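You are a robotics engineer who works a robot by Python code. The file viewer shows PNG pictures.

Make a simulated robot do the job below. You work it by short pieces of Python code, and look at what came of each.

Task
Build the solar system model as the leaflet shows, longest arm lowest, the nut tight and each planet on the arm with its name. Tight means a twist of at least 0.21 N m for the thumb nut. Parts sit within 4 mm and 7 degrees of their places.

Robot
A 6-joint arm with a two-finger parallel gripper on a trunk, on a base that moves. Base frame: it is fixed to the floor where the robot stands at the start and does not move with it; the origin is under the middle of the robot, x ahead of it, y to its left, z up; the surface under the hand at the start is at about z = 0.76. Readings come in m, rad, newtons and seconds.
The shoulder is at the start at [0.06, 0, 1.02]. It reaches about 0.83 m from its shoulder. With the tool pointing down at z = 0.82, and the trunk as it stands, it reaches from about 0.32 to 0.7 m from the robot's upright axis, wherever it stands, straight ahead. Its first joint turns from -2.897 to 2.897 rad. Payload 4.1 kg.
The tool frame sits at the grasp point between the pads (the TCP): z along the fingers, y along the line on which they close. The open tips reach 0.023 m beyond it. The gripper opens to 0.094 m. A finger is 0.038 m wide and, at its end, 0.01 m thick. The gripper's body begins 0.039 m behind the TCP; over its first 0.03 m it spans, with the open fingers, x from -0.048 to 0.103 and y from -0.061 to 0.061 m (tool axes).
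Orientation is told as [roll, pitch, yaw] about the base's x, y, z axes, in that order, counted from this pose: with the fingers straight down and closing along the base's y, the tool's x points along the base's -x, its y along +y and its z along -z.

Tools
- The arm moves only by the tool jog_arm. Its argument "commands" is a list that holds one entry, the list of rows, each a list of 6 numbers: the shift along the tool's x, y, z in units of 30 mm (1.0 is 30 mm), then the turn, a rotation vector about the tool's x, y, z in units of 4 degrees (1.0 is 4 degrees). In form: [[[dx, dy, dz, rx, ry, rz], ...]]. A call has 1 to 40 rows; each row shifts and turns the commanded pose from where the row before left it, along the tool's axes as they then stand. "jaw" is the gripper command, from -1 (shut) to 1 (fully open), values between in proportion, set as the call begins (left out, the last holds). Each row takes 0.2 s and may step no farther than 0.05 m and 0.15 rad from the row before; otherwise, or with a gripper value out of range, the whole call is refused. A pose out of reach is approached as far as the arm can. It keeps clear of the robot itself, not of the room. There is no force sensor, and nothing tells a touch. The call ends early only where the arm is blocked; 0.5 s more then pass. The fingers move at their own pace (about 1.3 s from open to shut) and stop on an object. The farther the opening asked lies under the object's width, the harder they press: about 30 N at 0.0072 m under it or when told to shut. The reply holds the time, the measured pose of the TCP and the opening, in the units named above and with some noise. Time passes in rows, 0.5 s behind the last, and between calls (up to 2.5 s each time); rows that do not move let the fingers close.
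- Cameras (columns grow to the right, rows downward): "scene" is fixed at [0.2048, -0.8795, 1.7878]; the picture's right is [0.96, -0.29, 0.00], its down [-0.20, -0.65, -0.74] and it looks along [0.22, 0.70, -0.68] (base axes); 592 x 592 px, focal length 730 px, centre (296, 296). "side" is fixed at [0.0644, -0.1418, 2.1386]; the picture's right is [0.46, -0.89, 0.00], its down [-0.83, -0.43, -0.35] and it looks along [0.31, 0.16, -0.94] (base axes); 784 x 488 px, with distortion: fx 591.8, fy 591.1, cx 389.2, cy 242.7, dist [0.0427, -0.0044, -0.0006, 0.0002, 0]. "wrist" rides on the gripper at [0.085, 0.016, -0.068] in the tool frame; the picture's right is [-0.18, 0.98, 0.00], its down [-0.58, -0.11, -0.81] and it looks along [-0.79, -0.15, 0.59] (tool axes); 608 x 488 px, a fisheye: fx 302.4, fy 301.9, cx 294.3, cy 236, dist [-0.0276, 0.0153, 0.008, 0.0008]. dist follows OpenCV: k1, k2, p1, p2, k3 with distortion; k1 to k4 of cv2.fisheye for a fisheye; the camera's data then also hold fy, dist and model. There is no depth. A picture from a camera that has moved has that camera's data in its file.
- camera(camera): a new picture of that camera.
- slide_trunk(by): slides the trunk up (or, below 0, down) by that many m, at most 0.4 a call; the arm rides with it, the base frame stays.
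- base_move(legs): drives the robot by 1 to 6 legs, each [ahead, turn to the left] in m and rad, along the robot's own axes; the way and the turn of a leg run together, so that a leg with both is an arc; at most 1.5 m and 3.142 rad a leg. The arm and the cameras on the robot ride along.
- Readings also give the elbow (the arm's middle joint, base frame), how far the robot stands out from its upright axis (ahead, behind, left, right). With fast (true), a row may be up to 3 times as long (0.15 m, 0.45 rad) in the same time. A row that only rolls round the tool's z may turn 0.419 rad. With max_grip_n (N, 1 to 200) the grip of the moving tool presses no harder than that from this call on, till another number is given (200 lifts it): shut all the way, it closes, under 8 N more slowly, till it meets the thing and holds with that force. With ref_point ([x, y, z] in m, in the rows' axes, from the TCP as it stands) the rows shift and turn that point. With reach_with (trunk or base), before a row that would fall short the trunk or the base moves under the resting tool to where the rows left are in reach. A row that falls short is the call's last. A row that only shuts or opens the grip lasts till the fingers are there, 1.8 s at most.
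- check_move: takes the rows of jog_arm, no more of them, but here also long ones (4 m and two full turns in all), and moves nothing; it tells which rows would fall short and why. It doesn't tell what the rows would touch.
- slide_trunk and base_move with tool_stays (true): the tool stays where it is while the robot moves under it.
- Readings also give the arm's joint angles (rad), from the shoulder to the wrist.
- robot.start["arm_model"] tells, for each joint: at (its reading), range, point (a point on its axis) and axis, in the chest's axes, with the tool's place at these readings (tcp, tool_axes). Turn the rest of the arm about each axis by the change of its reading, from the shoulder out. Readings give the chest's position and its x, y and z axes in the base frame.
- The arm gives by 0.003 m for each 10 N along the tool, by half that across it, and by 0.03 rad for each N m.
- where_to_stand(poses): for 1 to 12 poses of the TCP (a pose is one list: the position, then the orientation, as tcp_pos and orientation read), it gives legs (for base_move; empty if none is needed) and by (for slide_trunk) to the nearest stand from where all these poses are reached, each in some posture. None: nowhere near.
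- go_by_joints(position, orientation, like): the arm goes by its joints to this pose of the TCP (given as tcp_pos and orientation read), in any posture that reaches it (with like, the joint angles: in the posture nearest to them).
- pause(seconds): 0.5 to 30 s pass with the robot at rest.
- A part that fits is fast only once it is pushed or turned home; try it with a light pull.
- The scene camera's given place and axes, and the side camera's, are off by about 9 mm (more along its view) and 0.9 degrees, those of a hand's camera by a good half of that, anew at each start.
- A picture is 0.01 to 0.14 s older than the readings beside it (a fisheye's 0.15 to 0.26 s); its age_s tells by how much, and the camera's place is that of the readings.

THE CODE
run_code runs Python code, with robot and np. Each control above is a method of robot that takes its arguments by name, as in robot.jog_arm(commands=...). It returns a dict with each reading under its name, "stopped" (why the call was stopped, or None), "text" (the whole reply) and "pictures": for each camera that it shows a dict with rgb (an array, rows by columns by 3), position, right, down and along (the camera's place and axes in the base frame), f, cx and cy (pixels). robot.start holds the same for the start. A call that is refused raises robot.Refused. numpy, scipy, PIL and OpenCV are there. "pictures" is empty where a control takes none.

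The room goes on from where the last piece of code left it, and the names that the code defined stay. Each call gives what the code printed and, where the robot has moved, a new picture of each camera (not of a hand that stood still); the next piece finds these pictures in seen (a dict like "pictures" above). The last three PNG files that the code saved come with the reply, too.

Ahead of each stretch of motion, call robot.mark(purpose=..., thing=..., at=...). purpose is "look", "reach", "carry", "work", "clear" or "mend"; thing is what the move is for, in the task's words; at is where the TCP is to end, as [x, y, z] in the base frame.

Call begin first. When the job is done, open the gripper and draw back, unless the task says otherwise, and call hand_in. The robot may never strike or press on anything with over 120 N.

Request:
begin()

```text
The code runs in /workdir/runs/start0.
time: 0.0
tcp_pos: [0.4461, -0.0697, 1.0813]
orientation: [0.0, -0.001, -0.001]
opening: 0.094
joint angles: [0.178, 0.08, 0.0, 1.808, 0.0, 1.253, -0.178]
elbow: [0.1176, -0.0107, 1.3301]
trunk travel left (down, up): [-0.45, 0.14]
robot x, y, heading: [-0.0013, -0.0015, 0.001]
stands out: [0.494, 0.255, 0.276, 0.268]
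chest position: [0.0003, 0.0007, 1.0204]
chest axes: [[1.0, 0.0, 0.0], [0.0, 1.0, 0.0], [0.0, 0.0, 1.0]]
at 0 s; pictures: scene, wrist, side
```

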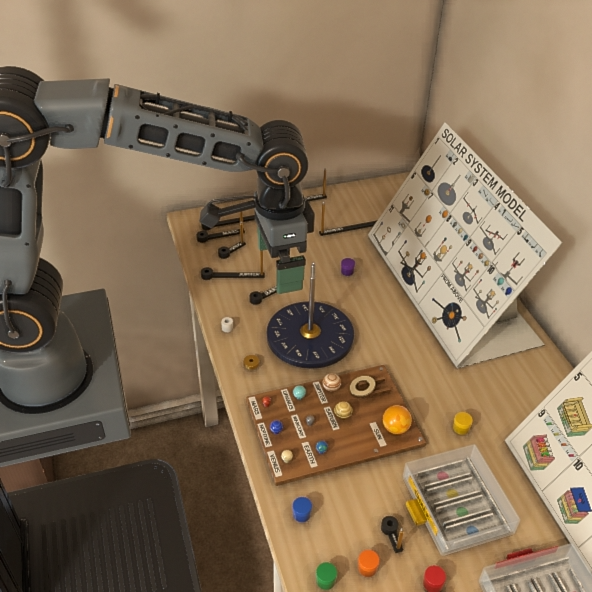

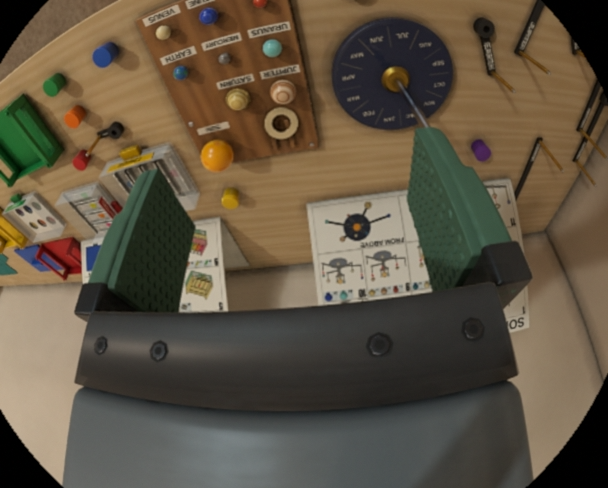

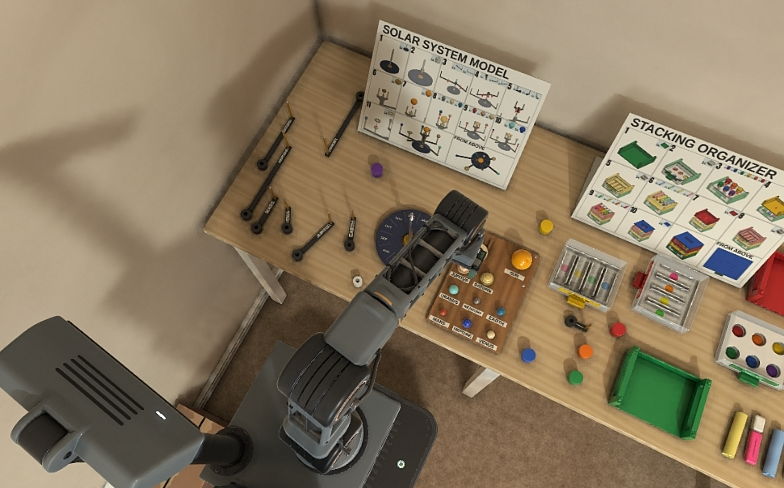

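```python
from PIL import Image
import cv2, os
print(robot.start.keys())
print(robot.start['arm_model'])
P=robot.start['pictures']
for k,v in P.items():
    print(k,{a:(b if a!='rgb' else b.shape) for a,b in v.items()})
def crop(pic,box,s,name):
    im=Image.fromarray(pic['rgb'] if isinstance(pic,dict) else pic).crop(box)
    im=im.resize((int(im.width*s),int(im.height*s)),Image.LANCZOS); im.save(name); return im
crop(P['scene'],(360,110,570,380),5,'a.png')
crop(P['side'],(350,10,560,200),6,'b.png')
crop(P['side'],(220,70,420,300),5,'c.png')
print(os.getcwd())
```

```text
dict_keys(['stopped', 'text', 'time', 'tcp_pos', 'orientation', 'opening', 'joint angles', 'elbow', 'trunk travel left (down, up)', 'robot x, y, heading', 'stands out', 'chest position', 'chest axes', 'pictures', 'arm_model'])
{'at': [0.17855, 0.08081, 0.0, 1.80746, -0.00035, 1.25297, -0.17802], 'range': [[-2.86234, 2.86234], [-1.46608, 2.05949], [0.0, 0.0], [0.03491, 2.56563], [-2.86234, 2.86234], [-2.00713, 2.00713], [-3.00197, 3.00197]], 'point': [[0.06, 0.0, -0.1608], [0.06, 0.0, 0.0001], [0.0674, -0.0014, 0.0934], [0.1203, -0.0109, 0.3083], [0.2322, -0.0311, 0.3091], [0.4464, -0.0698, 0.2375], [0.4464, -0.0698, 0.1675]], 'axis': [[0.0, 0.0, -1.0], [0.1776, 0.9841, 0.0], [0.0, 0.0, 0.0], [0.1776, 0.9841, 0.0], [0.9349, -0.1687, -0.3122], [0.1775, 0.9841, -0.0002], [0.0002, -0.0003, -1.0]], 'slides': [False, False, False, False, False, False, False], 'tcp': [0.4464, -0.0698, 0.0605], 'tool_axes': [[-1.0, 0.0004, -0.0002], [0.0004, 1.0, -0.0003], [0.0002, -0.0003, -1.0]]}
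scene {'position': array([ 0.2048, -0.8795,  1.7878]), 'right': array([ 0.9561, -0.293 ,  0.    ]), 'down': array([-0.198 , -0.6458, -0.7374]), 'along': array([ 0.2161,  0.705 , -0.6755]), 'f': 730.3, 'cx': 296.0, 'cy': 296.0, 'age_s': 0.11, 'rgb': (592, 592, 3)}
wrist {'position': array([ 0.362 , -0.0546,  1.1481]), 'right': array([1.849e-01, 9.827e-01, 3.000e-04]), 'down': array([ 0.5802, -0.1093,  0.8071]), 'along': array([ 0.7933, -0.1491, -0.5904]), 'f': 302.4, 'cx': 294.3, 'cy': 236.0, 'fy': 301.9, 'dist': array([-0.0276,  0.0153,  0.008 ,  0.0008]), 'model': 'fisheye', 'age_s': 0.196, 'rgb': (488, 608, 3)}
side {'position': array([ 0.0644, -0.1418,  2.1386]), 'right': array([ 0.456, -0.89 ,  0.   ]), 'down': array([-0.8334, -0.427 , -0.3509]), 'along': array([ 0.3123,  0.16  , -0.9364]), 'f': 591.8, 'cx': 389.2, 'cy': 242.7, 'fy': 591.1, 'dist': array([ 0.0427, -0.0044, -0.0006,  0.0002,  0.    ]), 'model': 'radial', 'age_s': 0.056, 'rgb': (488, 784, 3)}
/workdir/runs/start0
at 0 s; pictures: a.png, b.png, c.png
```

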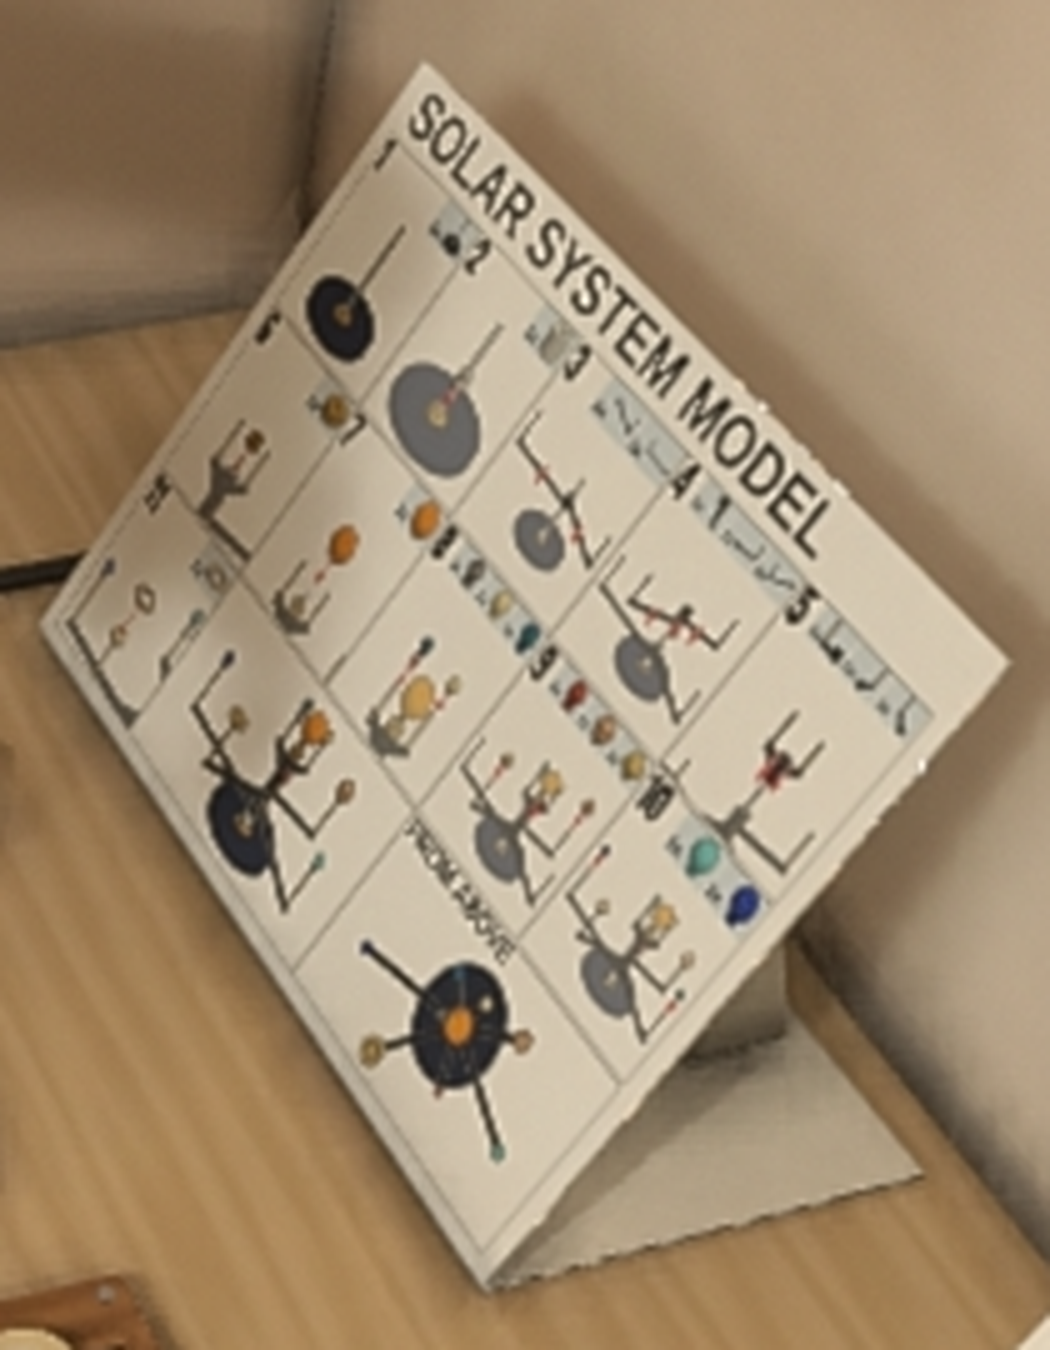

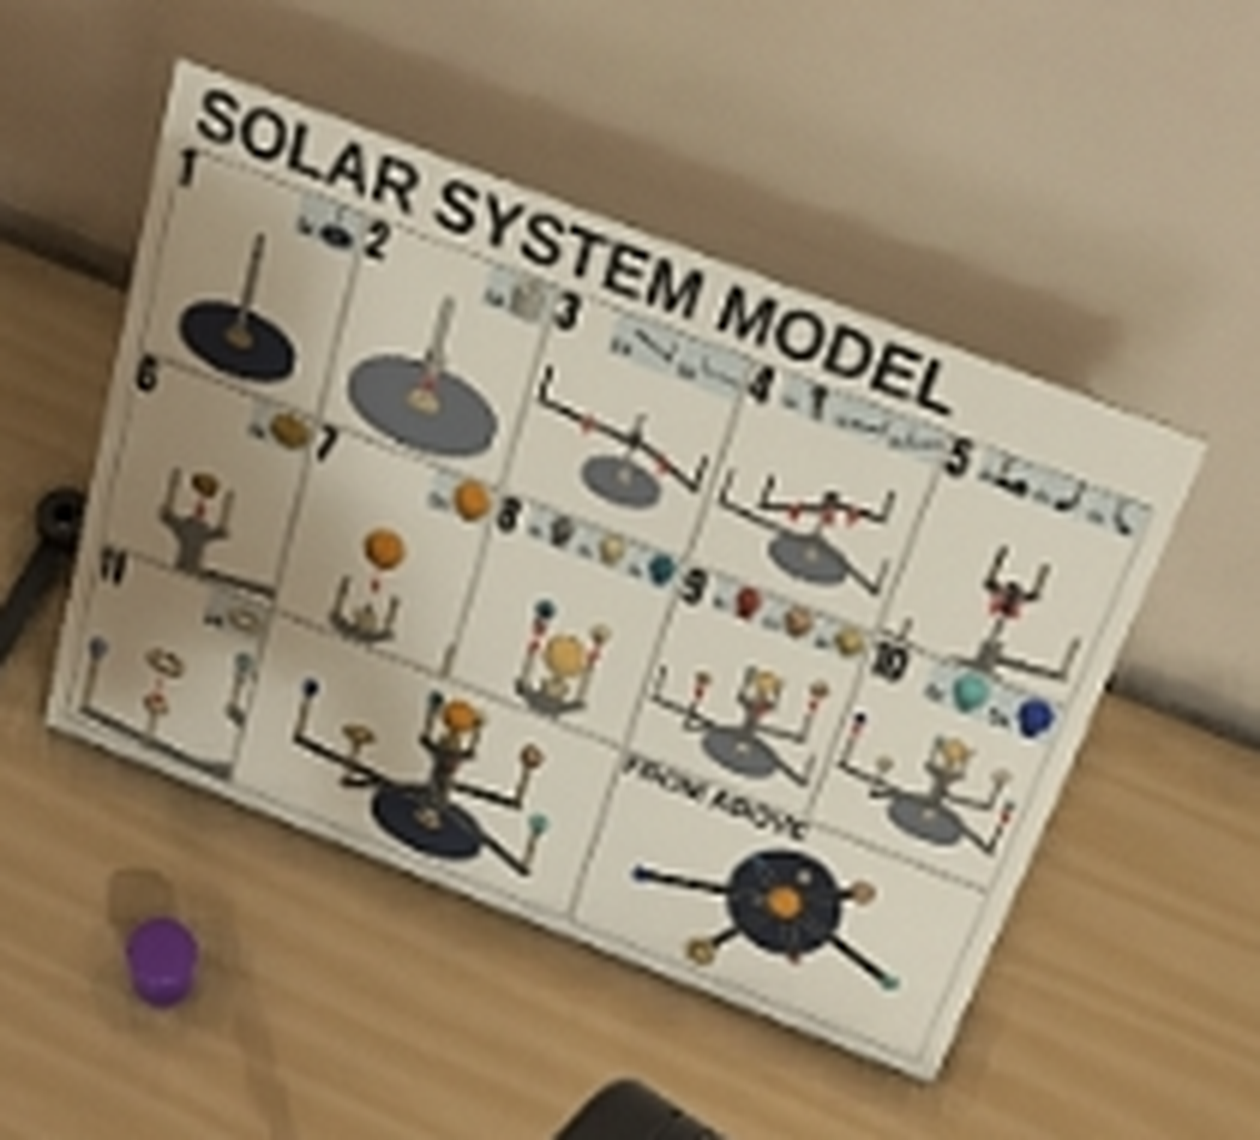

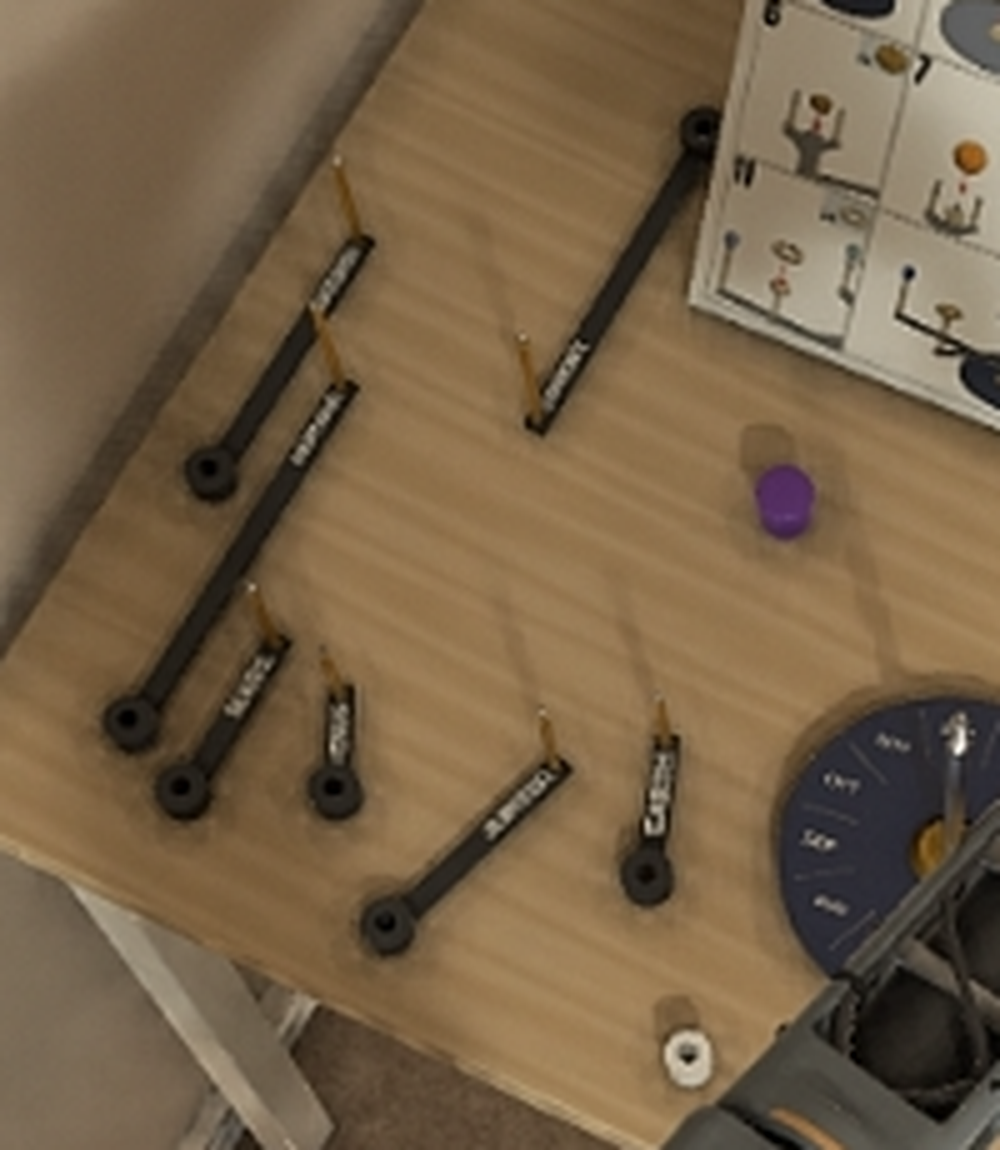

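```python
def avgcam(name,n=8):
    ims=[]
    for i in range(n):
        r=robot.camera(camera=name); p=r['pictures'][name]; ims.append(p['rgb'].astype(np.float32))
    q=dict(p); q['rgb']=np.clip(np.mean(ims,0),0,255).round().astype(np.uint8); q['t']=r.get('time'); return q,r
S0,r=avgcam('scene',6); print(r['text'])
D0,r=avgcam('side',6)
W0,r=avgcam('wrist',6); print(r['text'])
crop(S0,(190,230,440,500),4.5,'a.png')
crop(W0,(120,0,480,200),4,'b.png')
crop(D0,(420,220,640,400),6,'c.png')
```

```text
taken
taken
at 0 s; pictures: a.png, b.png, c.png
```

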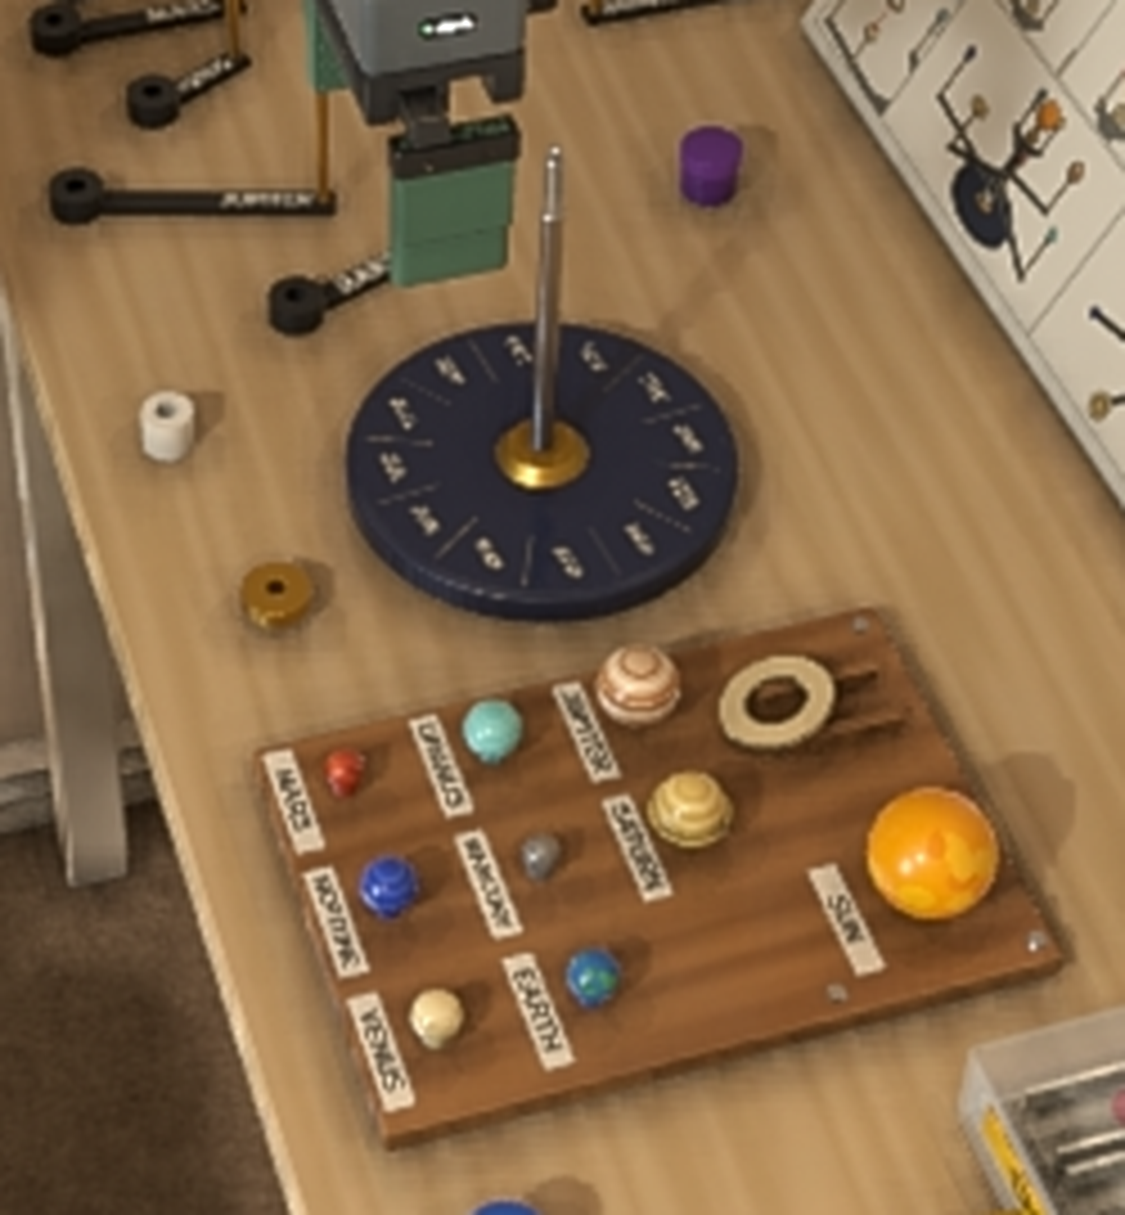

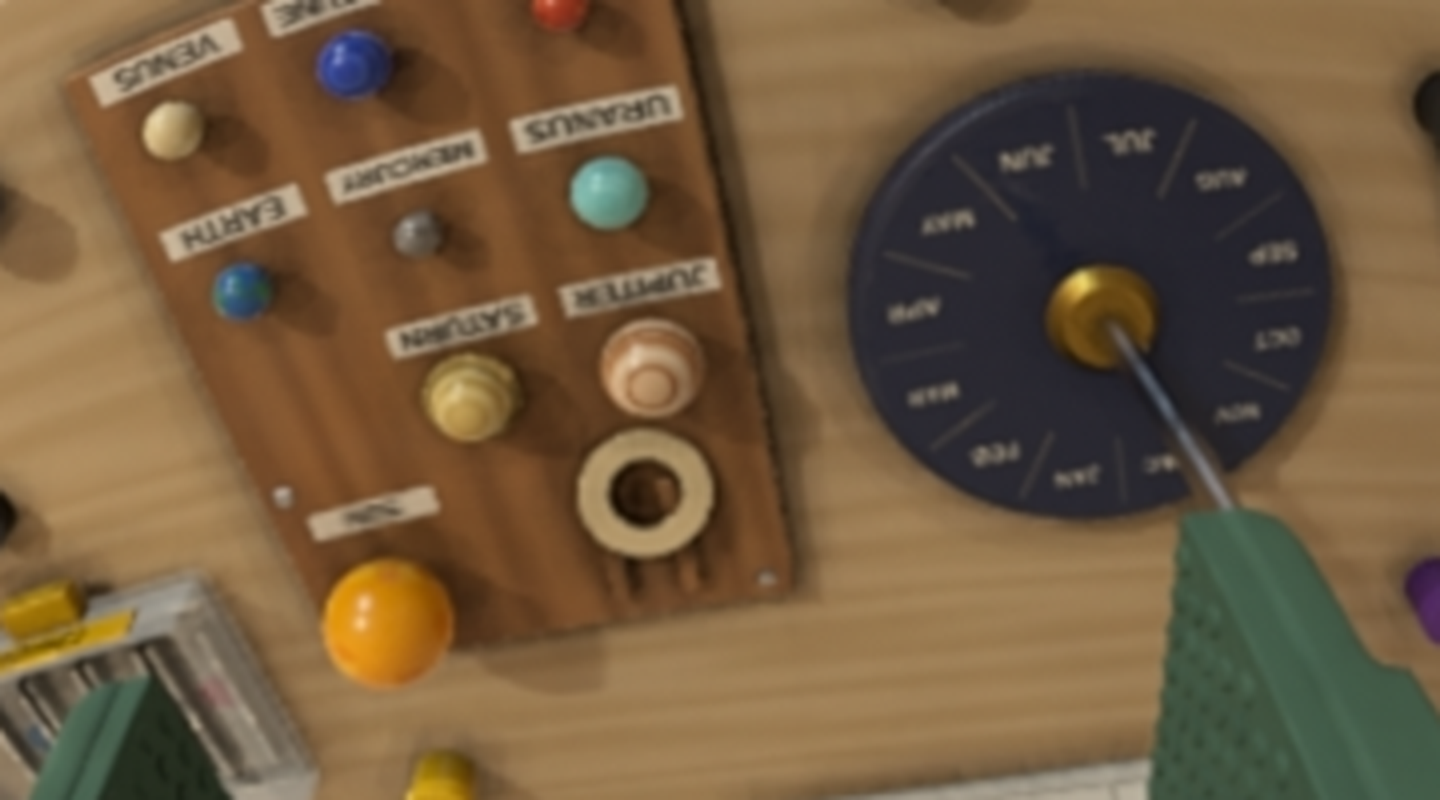

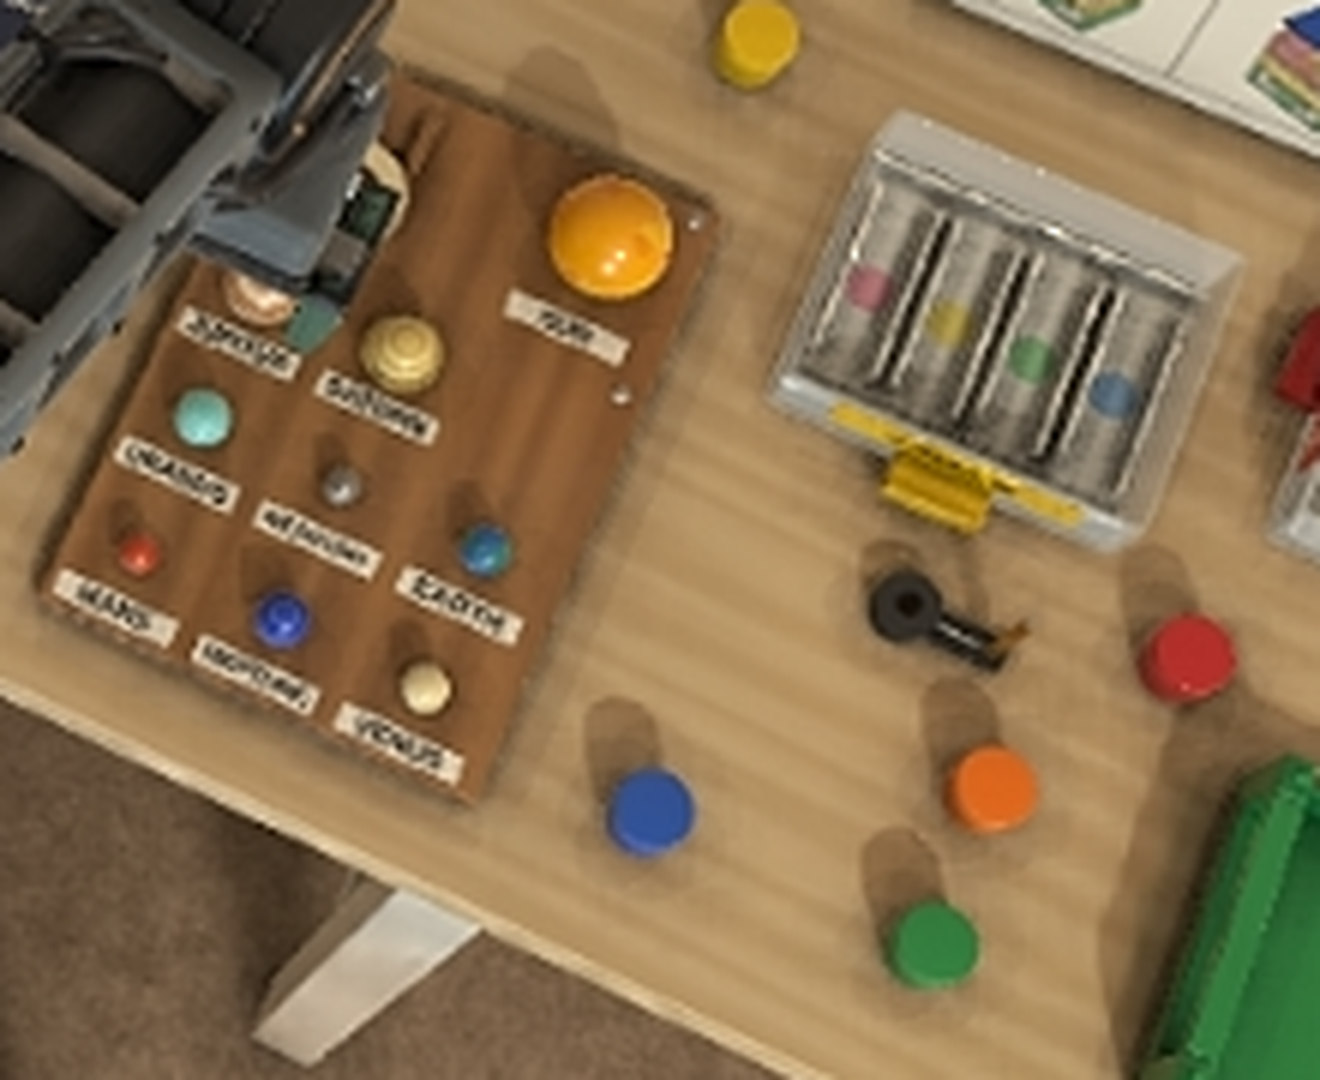

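```python
from scipy.spatial.transform import Rotation as Rot
from scipy.optimize import least_squares
np.set_printoptions(precision=4,suppress=True,linewidth=160)
def camR(p):
    R=np.array([p['right'],p['down'],p['along']]).T
    u,s,vt=np.linalg.svd(R); return u@vt
def projc(p,Xc):
    Xc=np.atleast_2d(Xc); f=p['f']; fy=p.get('fy',f); m=p.get('model')
    if m=='fisheye':
        r=np.hypot(Xc[:,0],Xc[:,1])+1e-12; th=np.arctan2(r,Xc[:,2]); k=p['dist']
        td=th*(1+k[0]*th**2+k[1]*th**4+k[2]*th**6+k[3]*th**8)
        x=Xc[:,0]/r*td; y=Xc[:,1]/r*td
    else:
        x=Xc[:,0]/Xc[:,2]; y=Xc[:,1]/Xc[:,2]
        if m=='radial':
            k1,k2,p1,p2,k3=p['dist']; r2=x*x+y*y; g=1+k1*r2+k2*r2**2+k3*r2**3
            x,y=x*g+2*p1*x*y+p2*(r2+2*x*x), y*g+p1*(r2+2*y*y)+2*p2*x*y
    return np.stack([f*x+p['cx'],fy*y+p['cy']],1)
def proj(p,X):
    X=np.asarray(X,float); o=projc(p,(np.atleast_2d(X)-p['position'])@camR(p))
    return o[0] if X.ndim==1 else o
def rayc(p,uv):
    uv=np.atleast_2d(np.asarray(uv,float)); f=p['f']; fy=p.get('fy',f); m=p.get('model')
    x=(uv[:,0]-p['cx'])/f; y=(uv[:,1]-p['cy'])/fy
    if m=='fisheye':
        td=np.hypot(x,y)+1e-12; th=td.copy(); k=p['dist']
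        for i in range(20): th=td/(1+k[0]*th**2+k[1]*th**4+k[2]*th**6+k[3]*th**8)
        d=np.stack([x/td*np.sin(th),y/td*np.sin(th),np.cos(th)],1)
    else:
        if m=='radial':
            k1,k2,p1,p2,k3=p['dist']; x0,y0=x.copy(),y.copy()
            for i in range(20):
                r2=x*x+y*y; g=1+k1*r2+k2*r2**2+k3*r2**3
                x,y=(x0-2*p1*x*y-p2*(r2+2*x*x))/g,(y0-p1*(r2+2*y*y)-2*p2*x*y)/g
        d=np.stack([x,y,np.ones_like(x)],1)
    return d/np.linalg.norm(d,axis=1,keepdims=True)
def ray(p,uv): 
    d=rayc(p,uv)@camR(p).T
    return d[0] if np.ndim(uv)==1 else d
def onz(p,uv,z):
    d=ray(p,uv); t=(z-p['position'][2])/d[...,2]
    return p['position']+d*(t[...,None] if np.ndim(t) else t)
def tri(obs):
    A=np.zeros((3,3)); b=np.zeros(3)
    for p,uv in obs:
        d=ray(p,uv); M=np.eye(3)-np.outer(d,d); A+=M; b+=M@p['position']
    X=np.linalg.solve(A,b); return X,[np.round(proj(p,X)-np.array(uv),1) for p,uv in obs]
def c2p(box0,s,xy): return np.array(box0)+ (np.array(xy,float)+0.5)/s-0.5
sA=lambda x,y:c2p((190,230),4.5,(x,y)); wB=lambda x,y:c2p((120,0),4,(x,y)); dC=lambda x,y:c2p((420,220),6,(x,y)); dL=lambda x,y:c2p((220,70),5,(x,y))
pts={'sun':(sA(932,853),wB(388,623),dC(611,236)),
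'saturn':(sA(690,808),wB(470,397),dC(402,353)),
'uranus':(sA(492,730),wB(609,193),dC(202,418)),
'mercury':(sA(540,856),wB(417,233),dC(341,486)),
'earth':(sA(593,976),wB(242,291),dC(485,550)),
'venus':(sA(436,1017),wB(173,130),dC(426,688)),
'neptune':(sA(388,885),wB(354,65),dC(282,620)),
'mars':(sA(344,771),wB(559,4),dC(139,555)),
'screw1':(sA(1036,941),None,dC(694,220)),
'screw2':(sA(836,993),wB(283,495),dC(620,394)),
'posttop':(sA(555,150),None,dL(958,718)),
'spacer':(sA(167,410),None,dL(688,1056)),
'earthhub':(sA(295,297),None,dL(647,875)),
'juphub':(sA(74,187),None,dL(386,924)),
'venhub':(sA(151,92),None,dL(334,789)),
'marshub':(sA(56,20),None,dL(182,788)),
'purple':(sA(711,148),None,dL(785,492)),
}
for k,(a,b,c) in pts.items():
    print(k,tri([(S0,a),(D0,c)]), None if b is None else tri([(S0,a),(W0,b),(D0,c)]))
for k,xy in dict(nephub=(130,718),sathub=(209,468),urhub=(703,125)).items(): print(k,onz(D0,dL(*xy),0.772))
for k,xy in dict(nep=(345,388),sat=(365,243),ur=(537,427),mars=(280,642),ven=(343,690),jup=(560,768),ear=(667,742)).items(): print(k,onz(D0,dL(*xy),0.768))
print('merc',onz(D0,dC(908,603),0.772),onz(D0,dC(995,657),0.768))
print('nut',onz(S0,sA(276,587),0.77),'base',onz(S0,sA(542,447),0.78))
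```

```text
sun (array([ 0.5933, -0.2111,  0.8304]), [array([ 5.9, -3.2]), array([-2. ,  4.3])]) (array([ 0.5947, -0.2089,  0.8241]), [array([ 5.8, -2.1]), array([-0.7,  1.7]), array([-3.2,  4.3])])
saturn (array([ 0.5176, -0.1588,  0.8206]), [array([ 5.3, -2.8]), array([-1.7,  4. ])]) (array([ 0.5188, -0.1564,  0.8159]), [array([ 5.3, -2.2]), array([-1.3,  0.9]), array([-2.7,  3.7])])
uranus (array([ 0.4582, -0.1014,  0.8211]), [array([ 5.3, -2.7]), array([-1.7,  4.2])]) (array([ 0.4598, -0.0994,  0.8183]), [array([ 5.9, -2.7]), array([-1.7, -1. ]), array([-2.3,  3.5])])
mercury (array([ 0.4591, -0.1599,  0.8157]), [array([ 5.7, -3. ]), array([-1.7,  4.4])]) (array([ 0.4611, -0.1572,  0.8106]), [array([ 6.3, -2.6]), array([-2. , -0.4]), array([-2.8,  3.6])])
earth (array([ 0.4602, -0.2185,  0.8185]), [array([ 6. , -3.1]), array([-1.7,  4.4])]) (array([ 0.4629, -0.2152,  0.811 ]), [array([ 6.7, -2.4]), array([-2.3, -0. ]), array([-3.2,  3.6])])
venus (array([ 0.4012, -0.22  ,  0.8201]), [array([ 6.1, -3.1]), array([-1.6,  4.6])]) (array([ 0.4047, -0.216 ,  0.8106]), [array([ 7.4, -2.1]), array([-3.2, -1. ]), array([-3.3,  3.2])])
neptune (array([ 0.3999, -0.1615,  0.8226]), [array([ 5.7, -2.9]), array([-1.6,  4.3])]) (array([ 0.4032, -0.1578,  0.8151]), [array([ 7. , -2.3]), array([-3.2, -1.8]), array([-2.9,  3. ])])
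mars (array([ 0.399 , -0.103 ,  0.8195]), [array([ 5.4, -2.7]), array([-1.6,  4.2])]) (array([ 0.4016, -0.1004,  0.815 ]), [array([ 6.5, -2.5]), array([-2.4, -2.2]), array([-2.3,  3.2])])
screw1 (array([ 0.6261, -0.2392,  0.8008]), [array([ 6.1, -3.3]), array([-2.1,  4.4])]) None
screw2 (array([ 0.5458, -0.241 ,  0.8034]), [array([ 6. , -3.2]), array([-1.9,  4.3])]) (array([ 0.5476, -0.2385,  0.7968]), [array([ 6.1, -2.2]), array([-1.1,  1.1]), array([-3.1,  4. ])])
posttop (array([0.5261, 0.0454, 0.9744]), [array([ 3.8, -2.1]), array([-1.4,  3.2])]) None
spacer (array([0.3772, 0.1053, 0.8204]), [array([ 4.1, -1.9]), array([-1.3,  3.4])]) None
earthhub (array([0.4492, 0.1669, 0.8123]), [array([ 4.1, -2. ]), array([-1.4,  3.5])]) None
juphub (array([0.3705, 0.2639, 0.8161]), [array([ 3.8, -1.8]), array([-1.4,  3.4])]) None
venhub (array([0.419 , 0.3209, 0.8161]), [array([ 3.5, -1.7]), array([-1.3,  3.2])]) None
marshub (array([0.3863, 0.3851, 0.8184]), [array([ 3.2, -1.5]), array([-1.2,  3. ])]) None
purple (array([0.6565, 0.2012, 0.8204]), [array([ 4. , -2.3]), array([-1.6,  3.5])]) None
nephub [0.4263 0.4481 0.772 ]
sathub [0.5651 0.4866 0.772 ]
urhub [0.8665 0.3576 0.772 ]
nep [0.6396 0.4497 0.768 ]
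sat [0.7206 0.4849 0.768 ]
ur [0.6655 0.3489 0.768 ]
mars [0.4979 0.4046 0.768 ]
ven [0.4895 0.3627 0.768 ]
jup [0.5022 0.2445 0.768 ]
ear [0.5391 0.2036 0.768 ]
merc [ 0.5417 -0.3751  0.772 ] [ 0.5384 -0.4132  0.768 ]
nut [0.3969 0.0369 0.77  ] base [0.5255 0.0735 0.78  ]
at 0 s; pictures: none, as the robot has not moved
```

```python
sa=lambda x,y:c2p((360,110),5,(x,y)); db=lambda x,y:c2p((350,10),6,(x,y))
cs=[sa(424,62),sa(1012,662),sa(487,1290),sa(40,625)]; cd=[db(178,58),db(1209,442),db(935,1082),db(47,722)]
C=[tri([(S0,a),(D0,b)]) for a,b in zip(cs,cd)]
for c in C: print(c)
C=np.array([c[0] for c in C]); print([np.linalg.norm(C[i]-C[(i+1)%4]) for i in range(4)])
Wd,Hd=1500,1180
dst=np.float32([[0,0],[Wd,0],[Wd,Hd],[0,Hd]])
for nm,p,c in (('a.png',S0,cs),('b.png',D0,cd)):
    H=cv2.getPerspectiveTransform(np.float32(c),dst)
    Image.fromarray(cv2.warpPerspective(p['rgb'],H,(Wd,Hd),flags=cv2.INTER_LANCZOS4)).save(nm)
im=Image.fromarray(W0['rgb']).crop((300,180,450,310)).rotate(180).resize((1350,1170),Image.LANCZOS); im.save('c.png')
```

```text
(array([0.8933, 0.3122, 1.0465]), [array([ 3.1, -2.2]), array([-1.5,  3.1])])
(array([ 0.9124, -0.0986,  1.0415]), [array([ 4.7, -2.9]), array([-2.2,  3.6])])
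(array([ 0.7605, -0.1065,  0.7909]), [array([ 5.3, -2.9]), array([-2.,  4.])])
(array([0.7412, 0.3019, 0.7998]), [array([ 3.7, -2.2]), array([-1.5,  3.4])])
[np.float64(0.411222785202928), np.float64(0.29308948466275314), np.float64(0.40895434938162617), np.float64(0.2899949684508746)]
at 0 s; pictures: a.png, b.png, c.png
```

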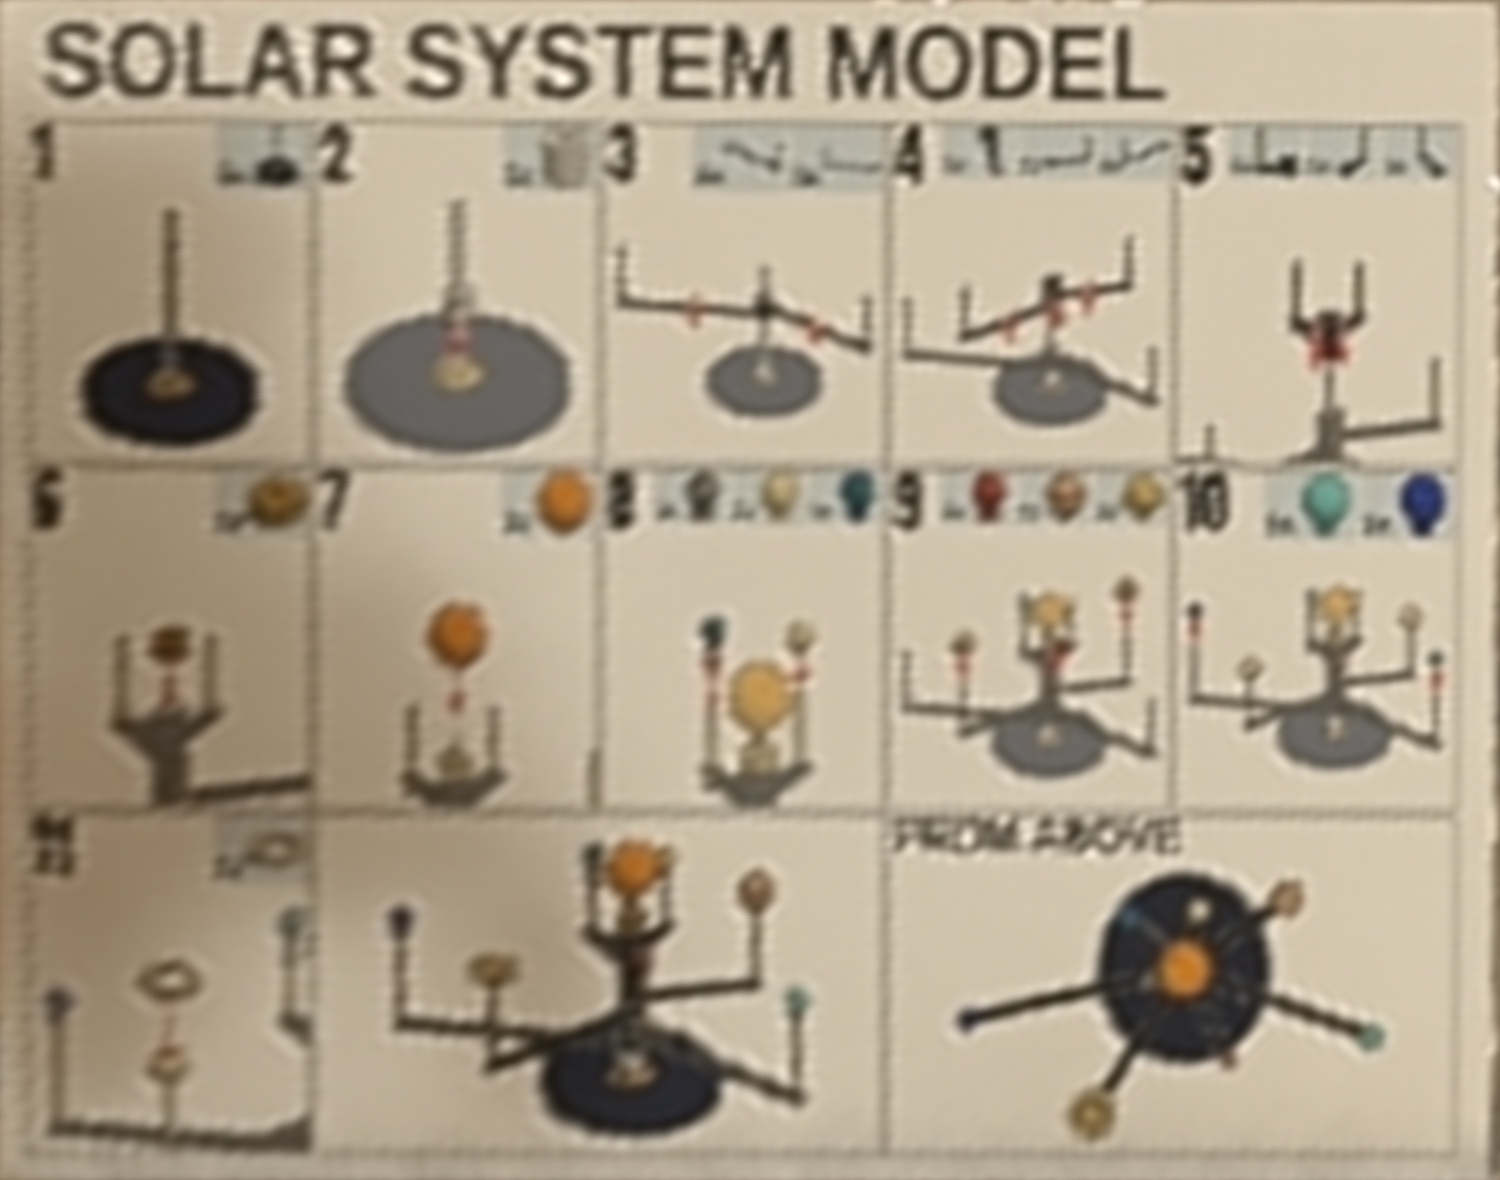

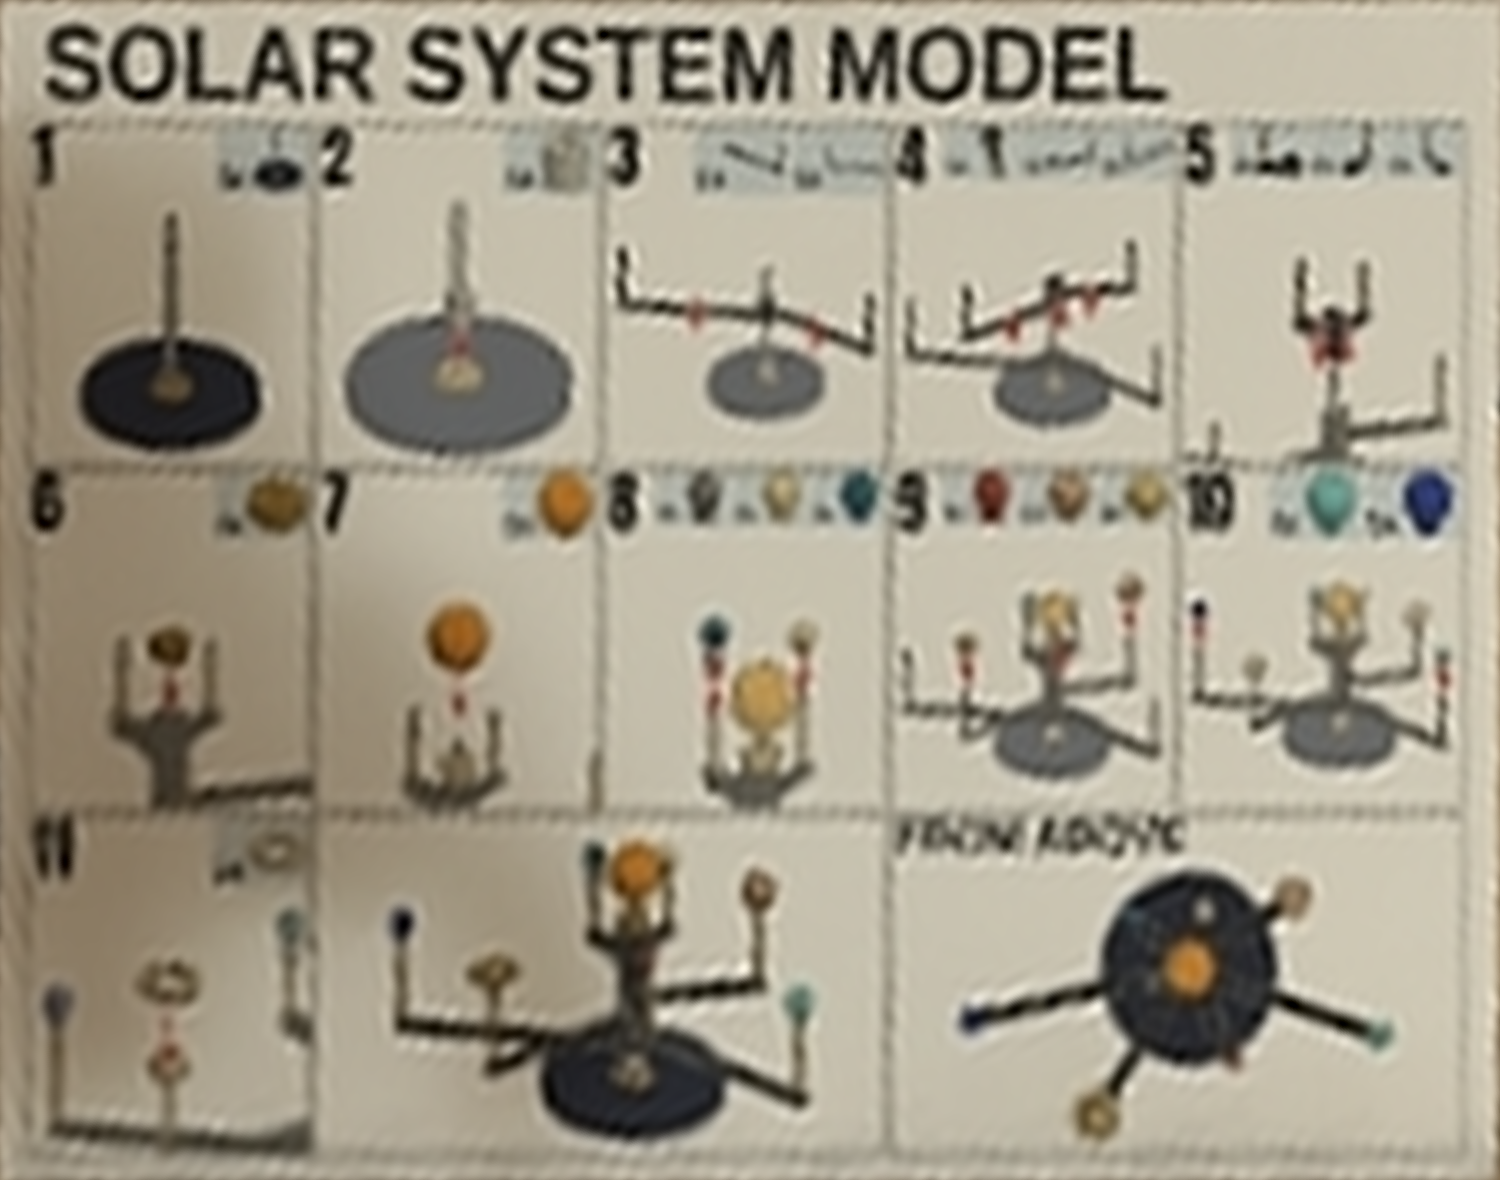

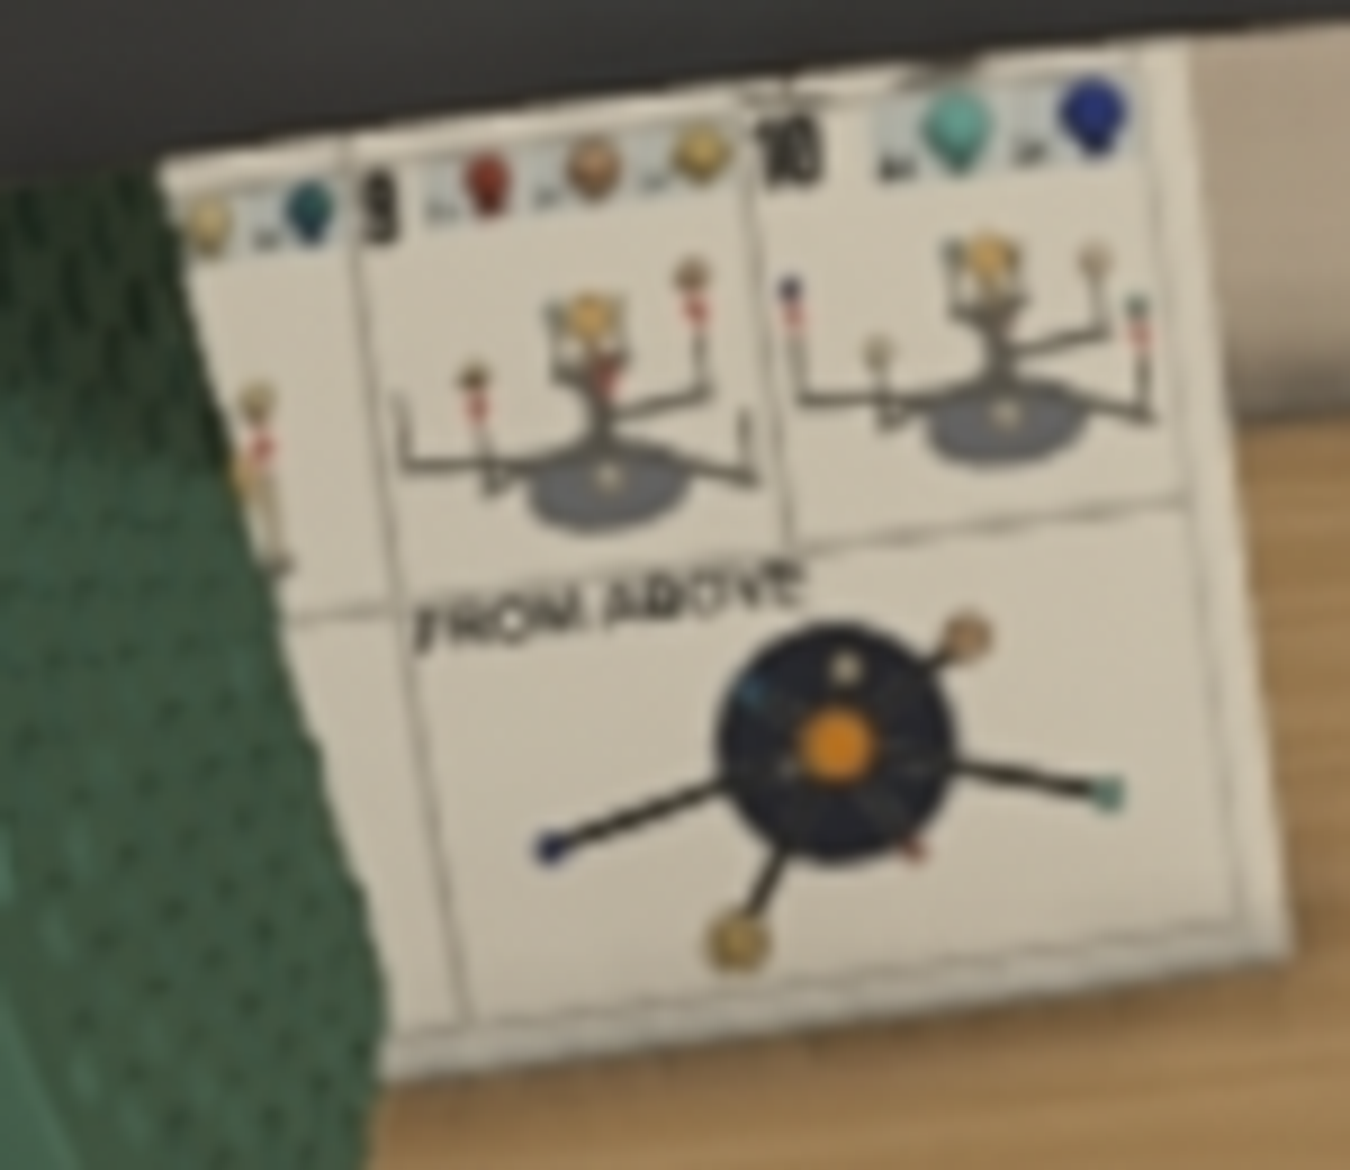

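```python
crop(S0,(180,110,400,370),5.5,'a.png')
crop(W0,(0,0,608,488),2.4,'b.png')
crop(S0,(360,490,440,570),10,'c.png')
```

```text
at 0 s; pictures: a.png, b.png, c.png
```

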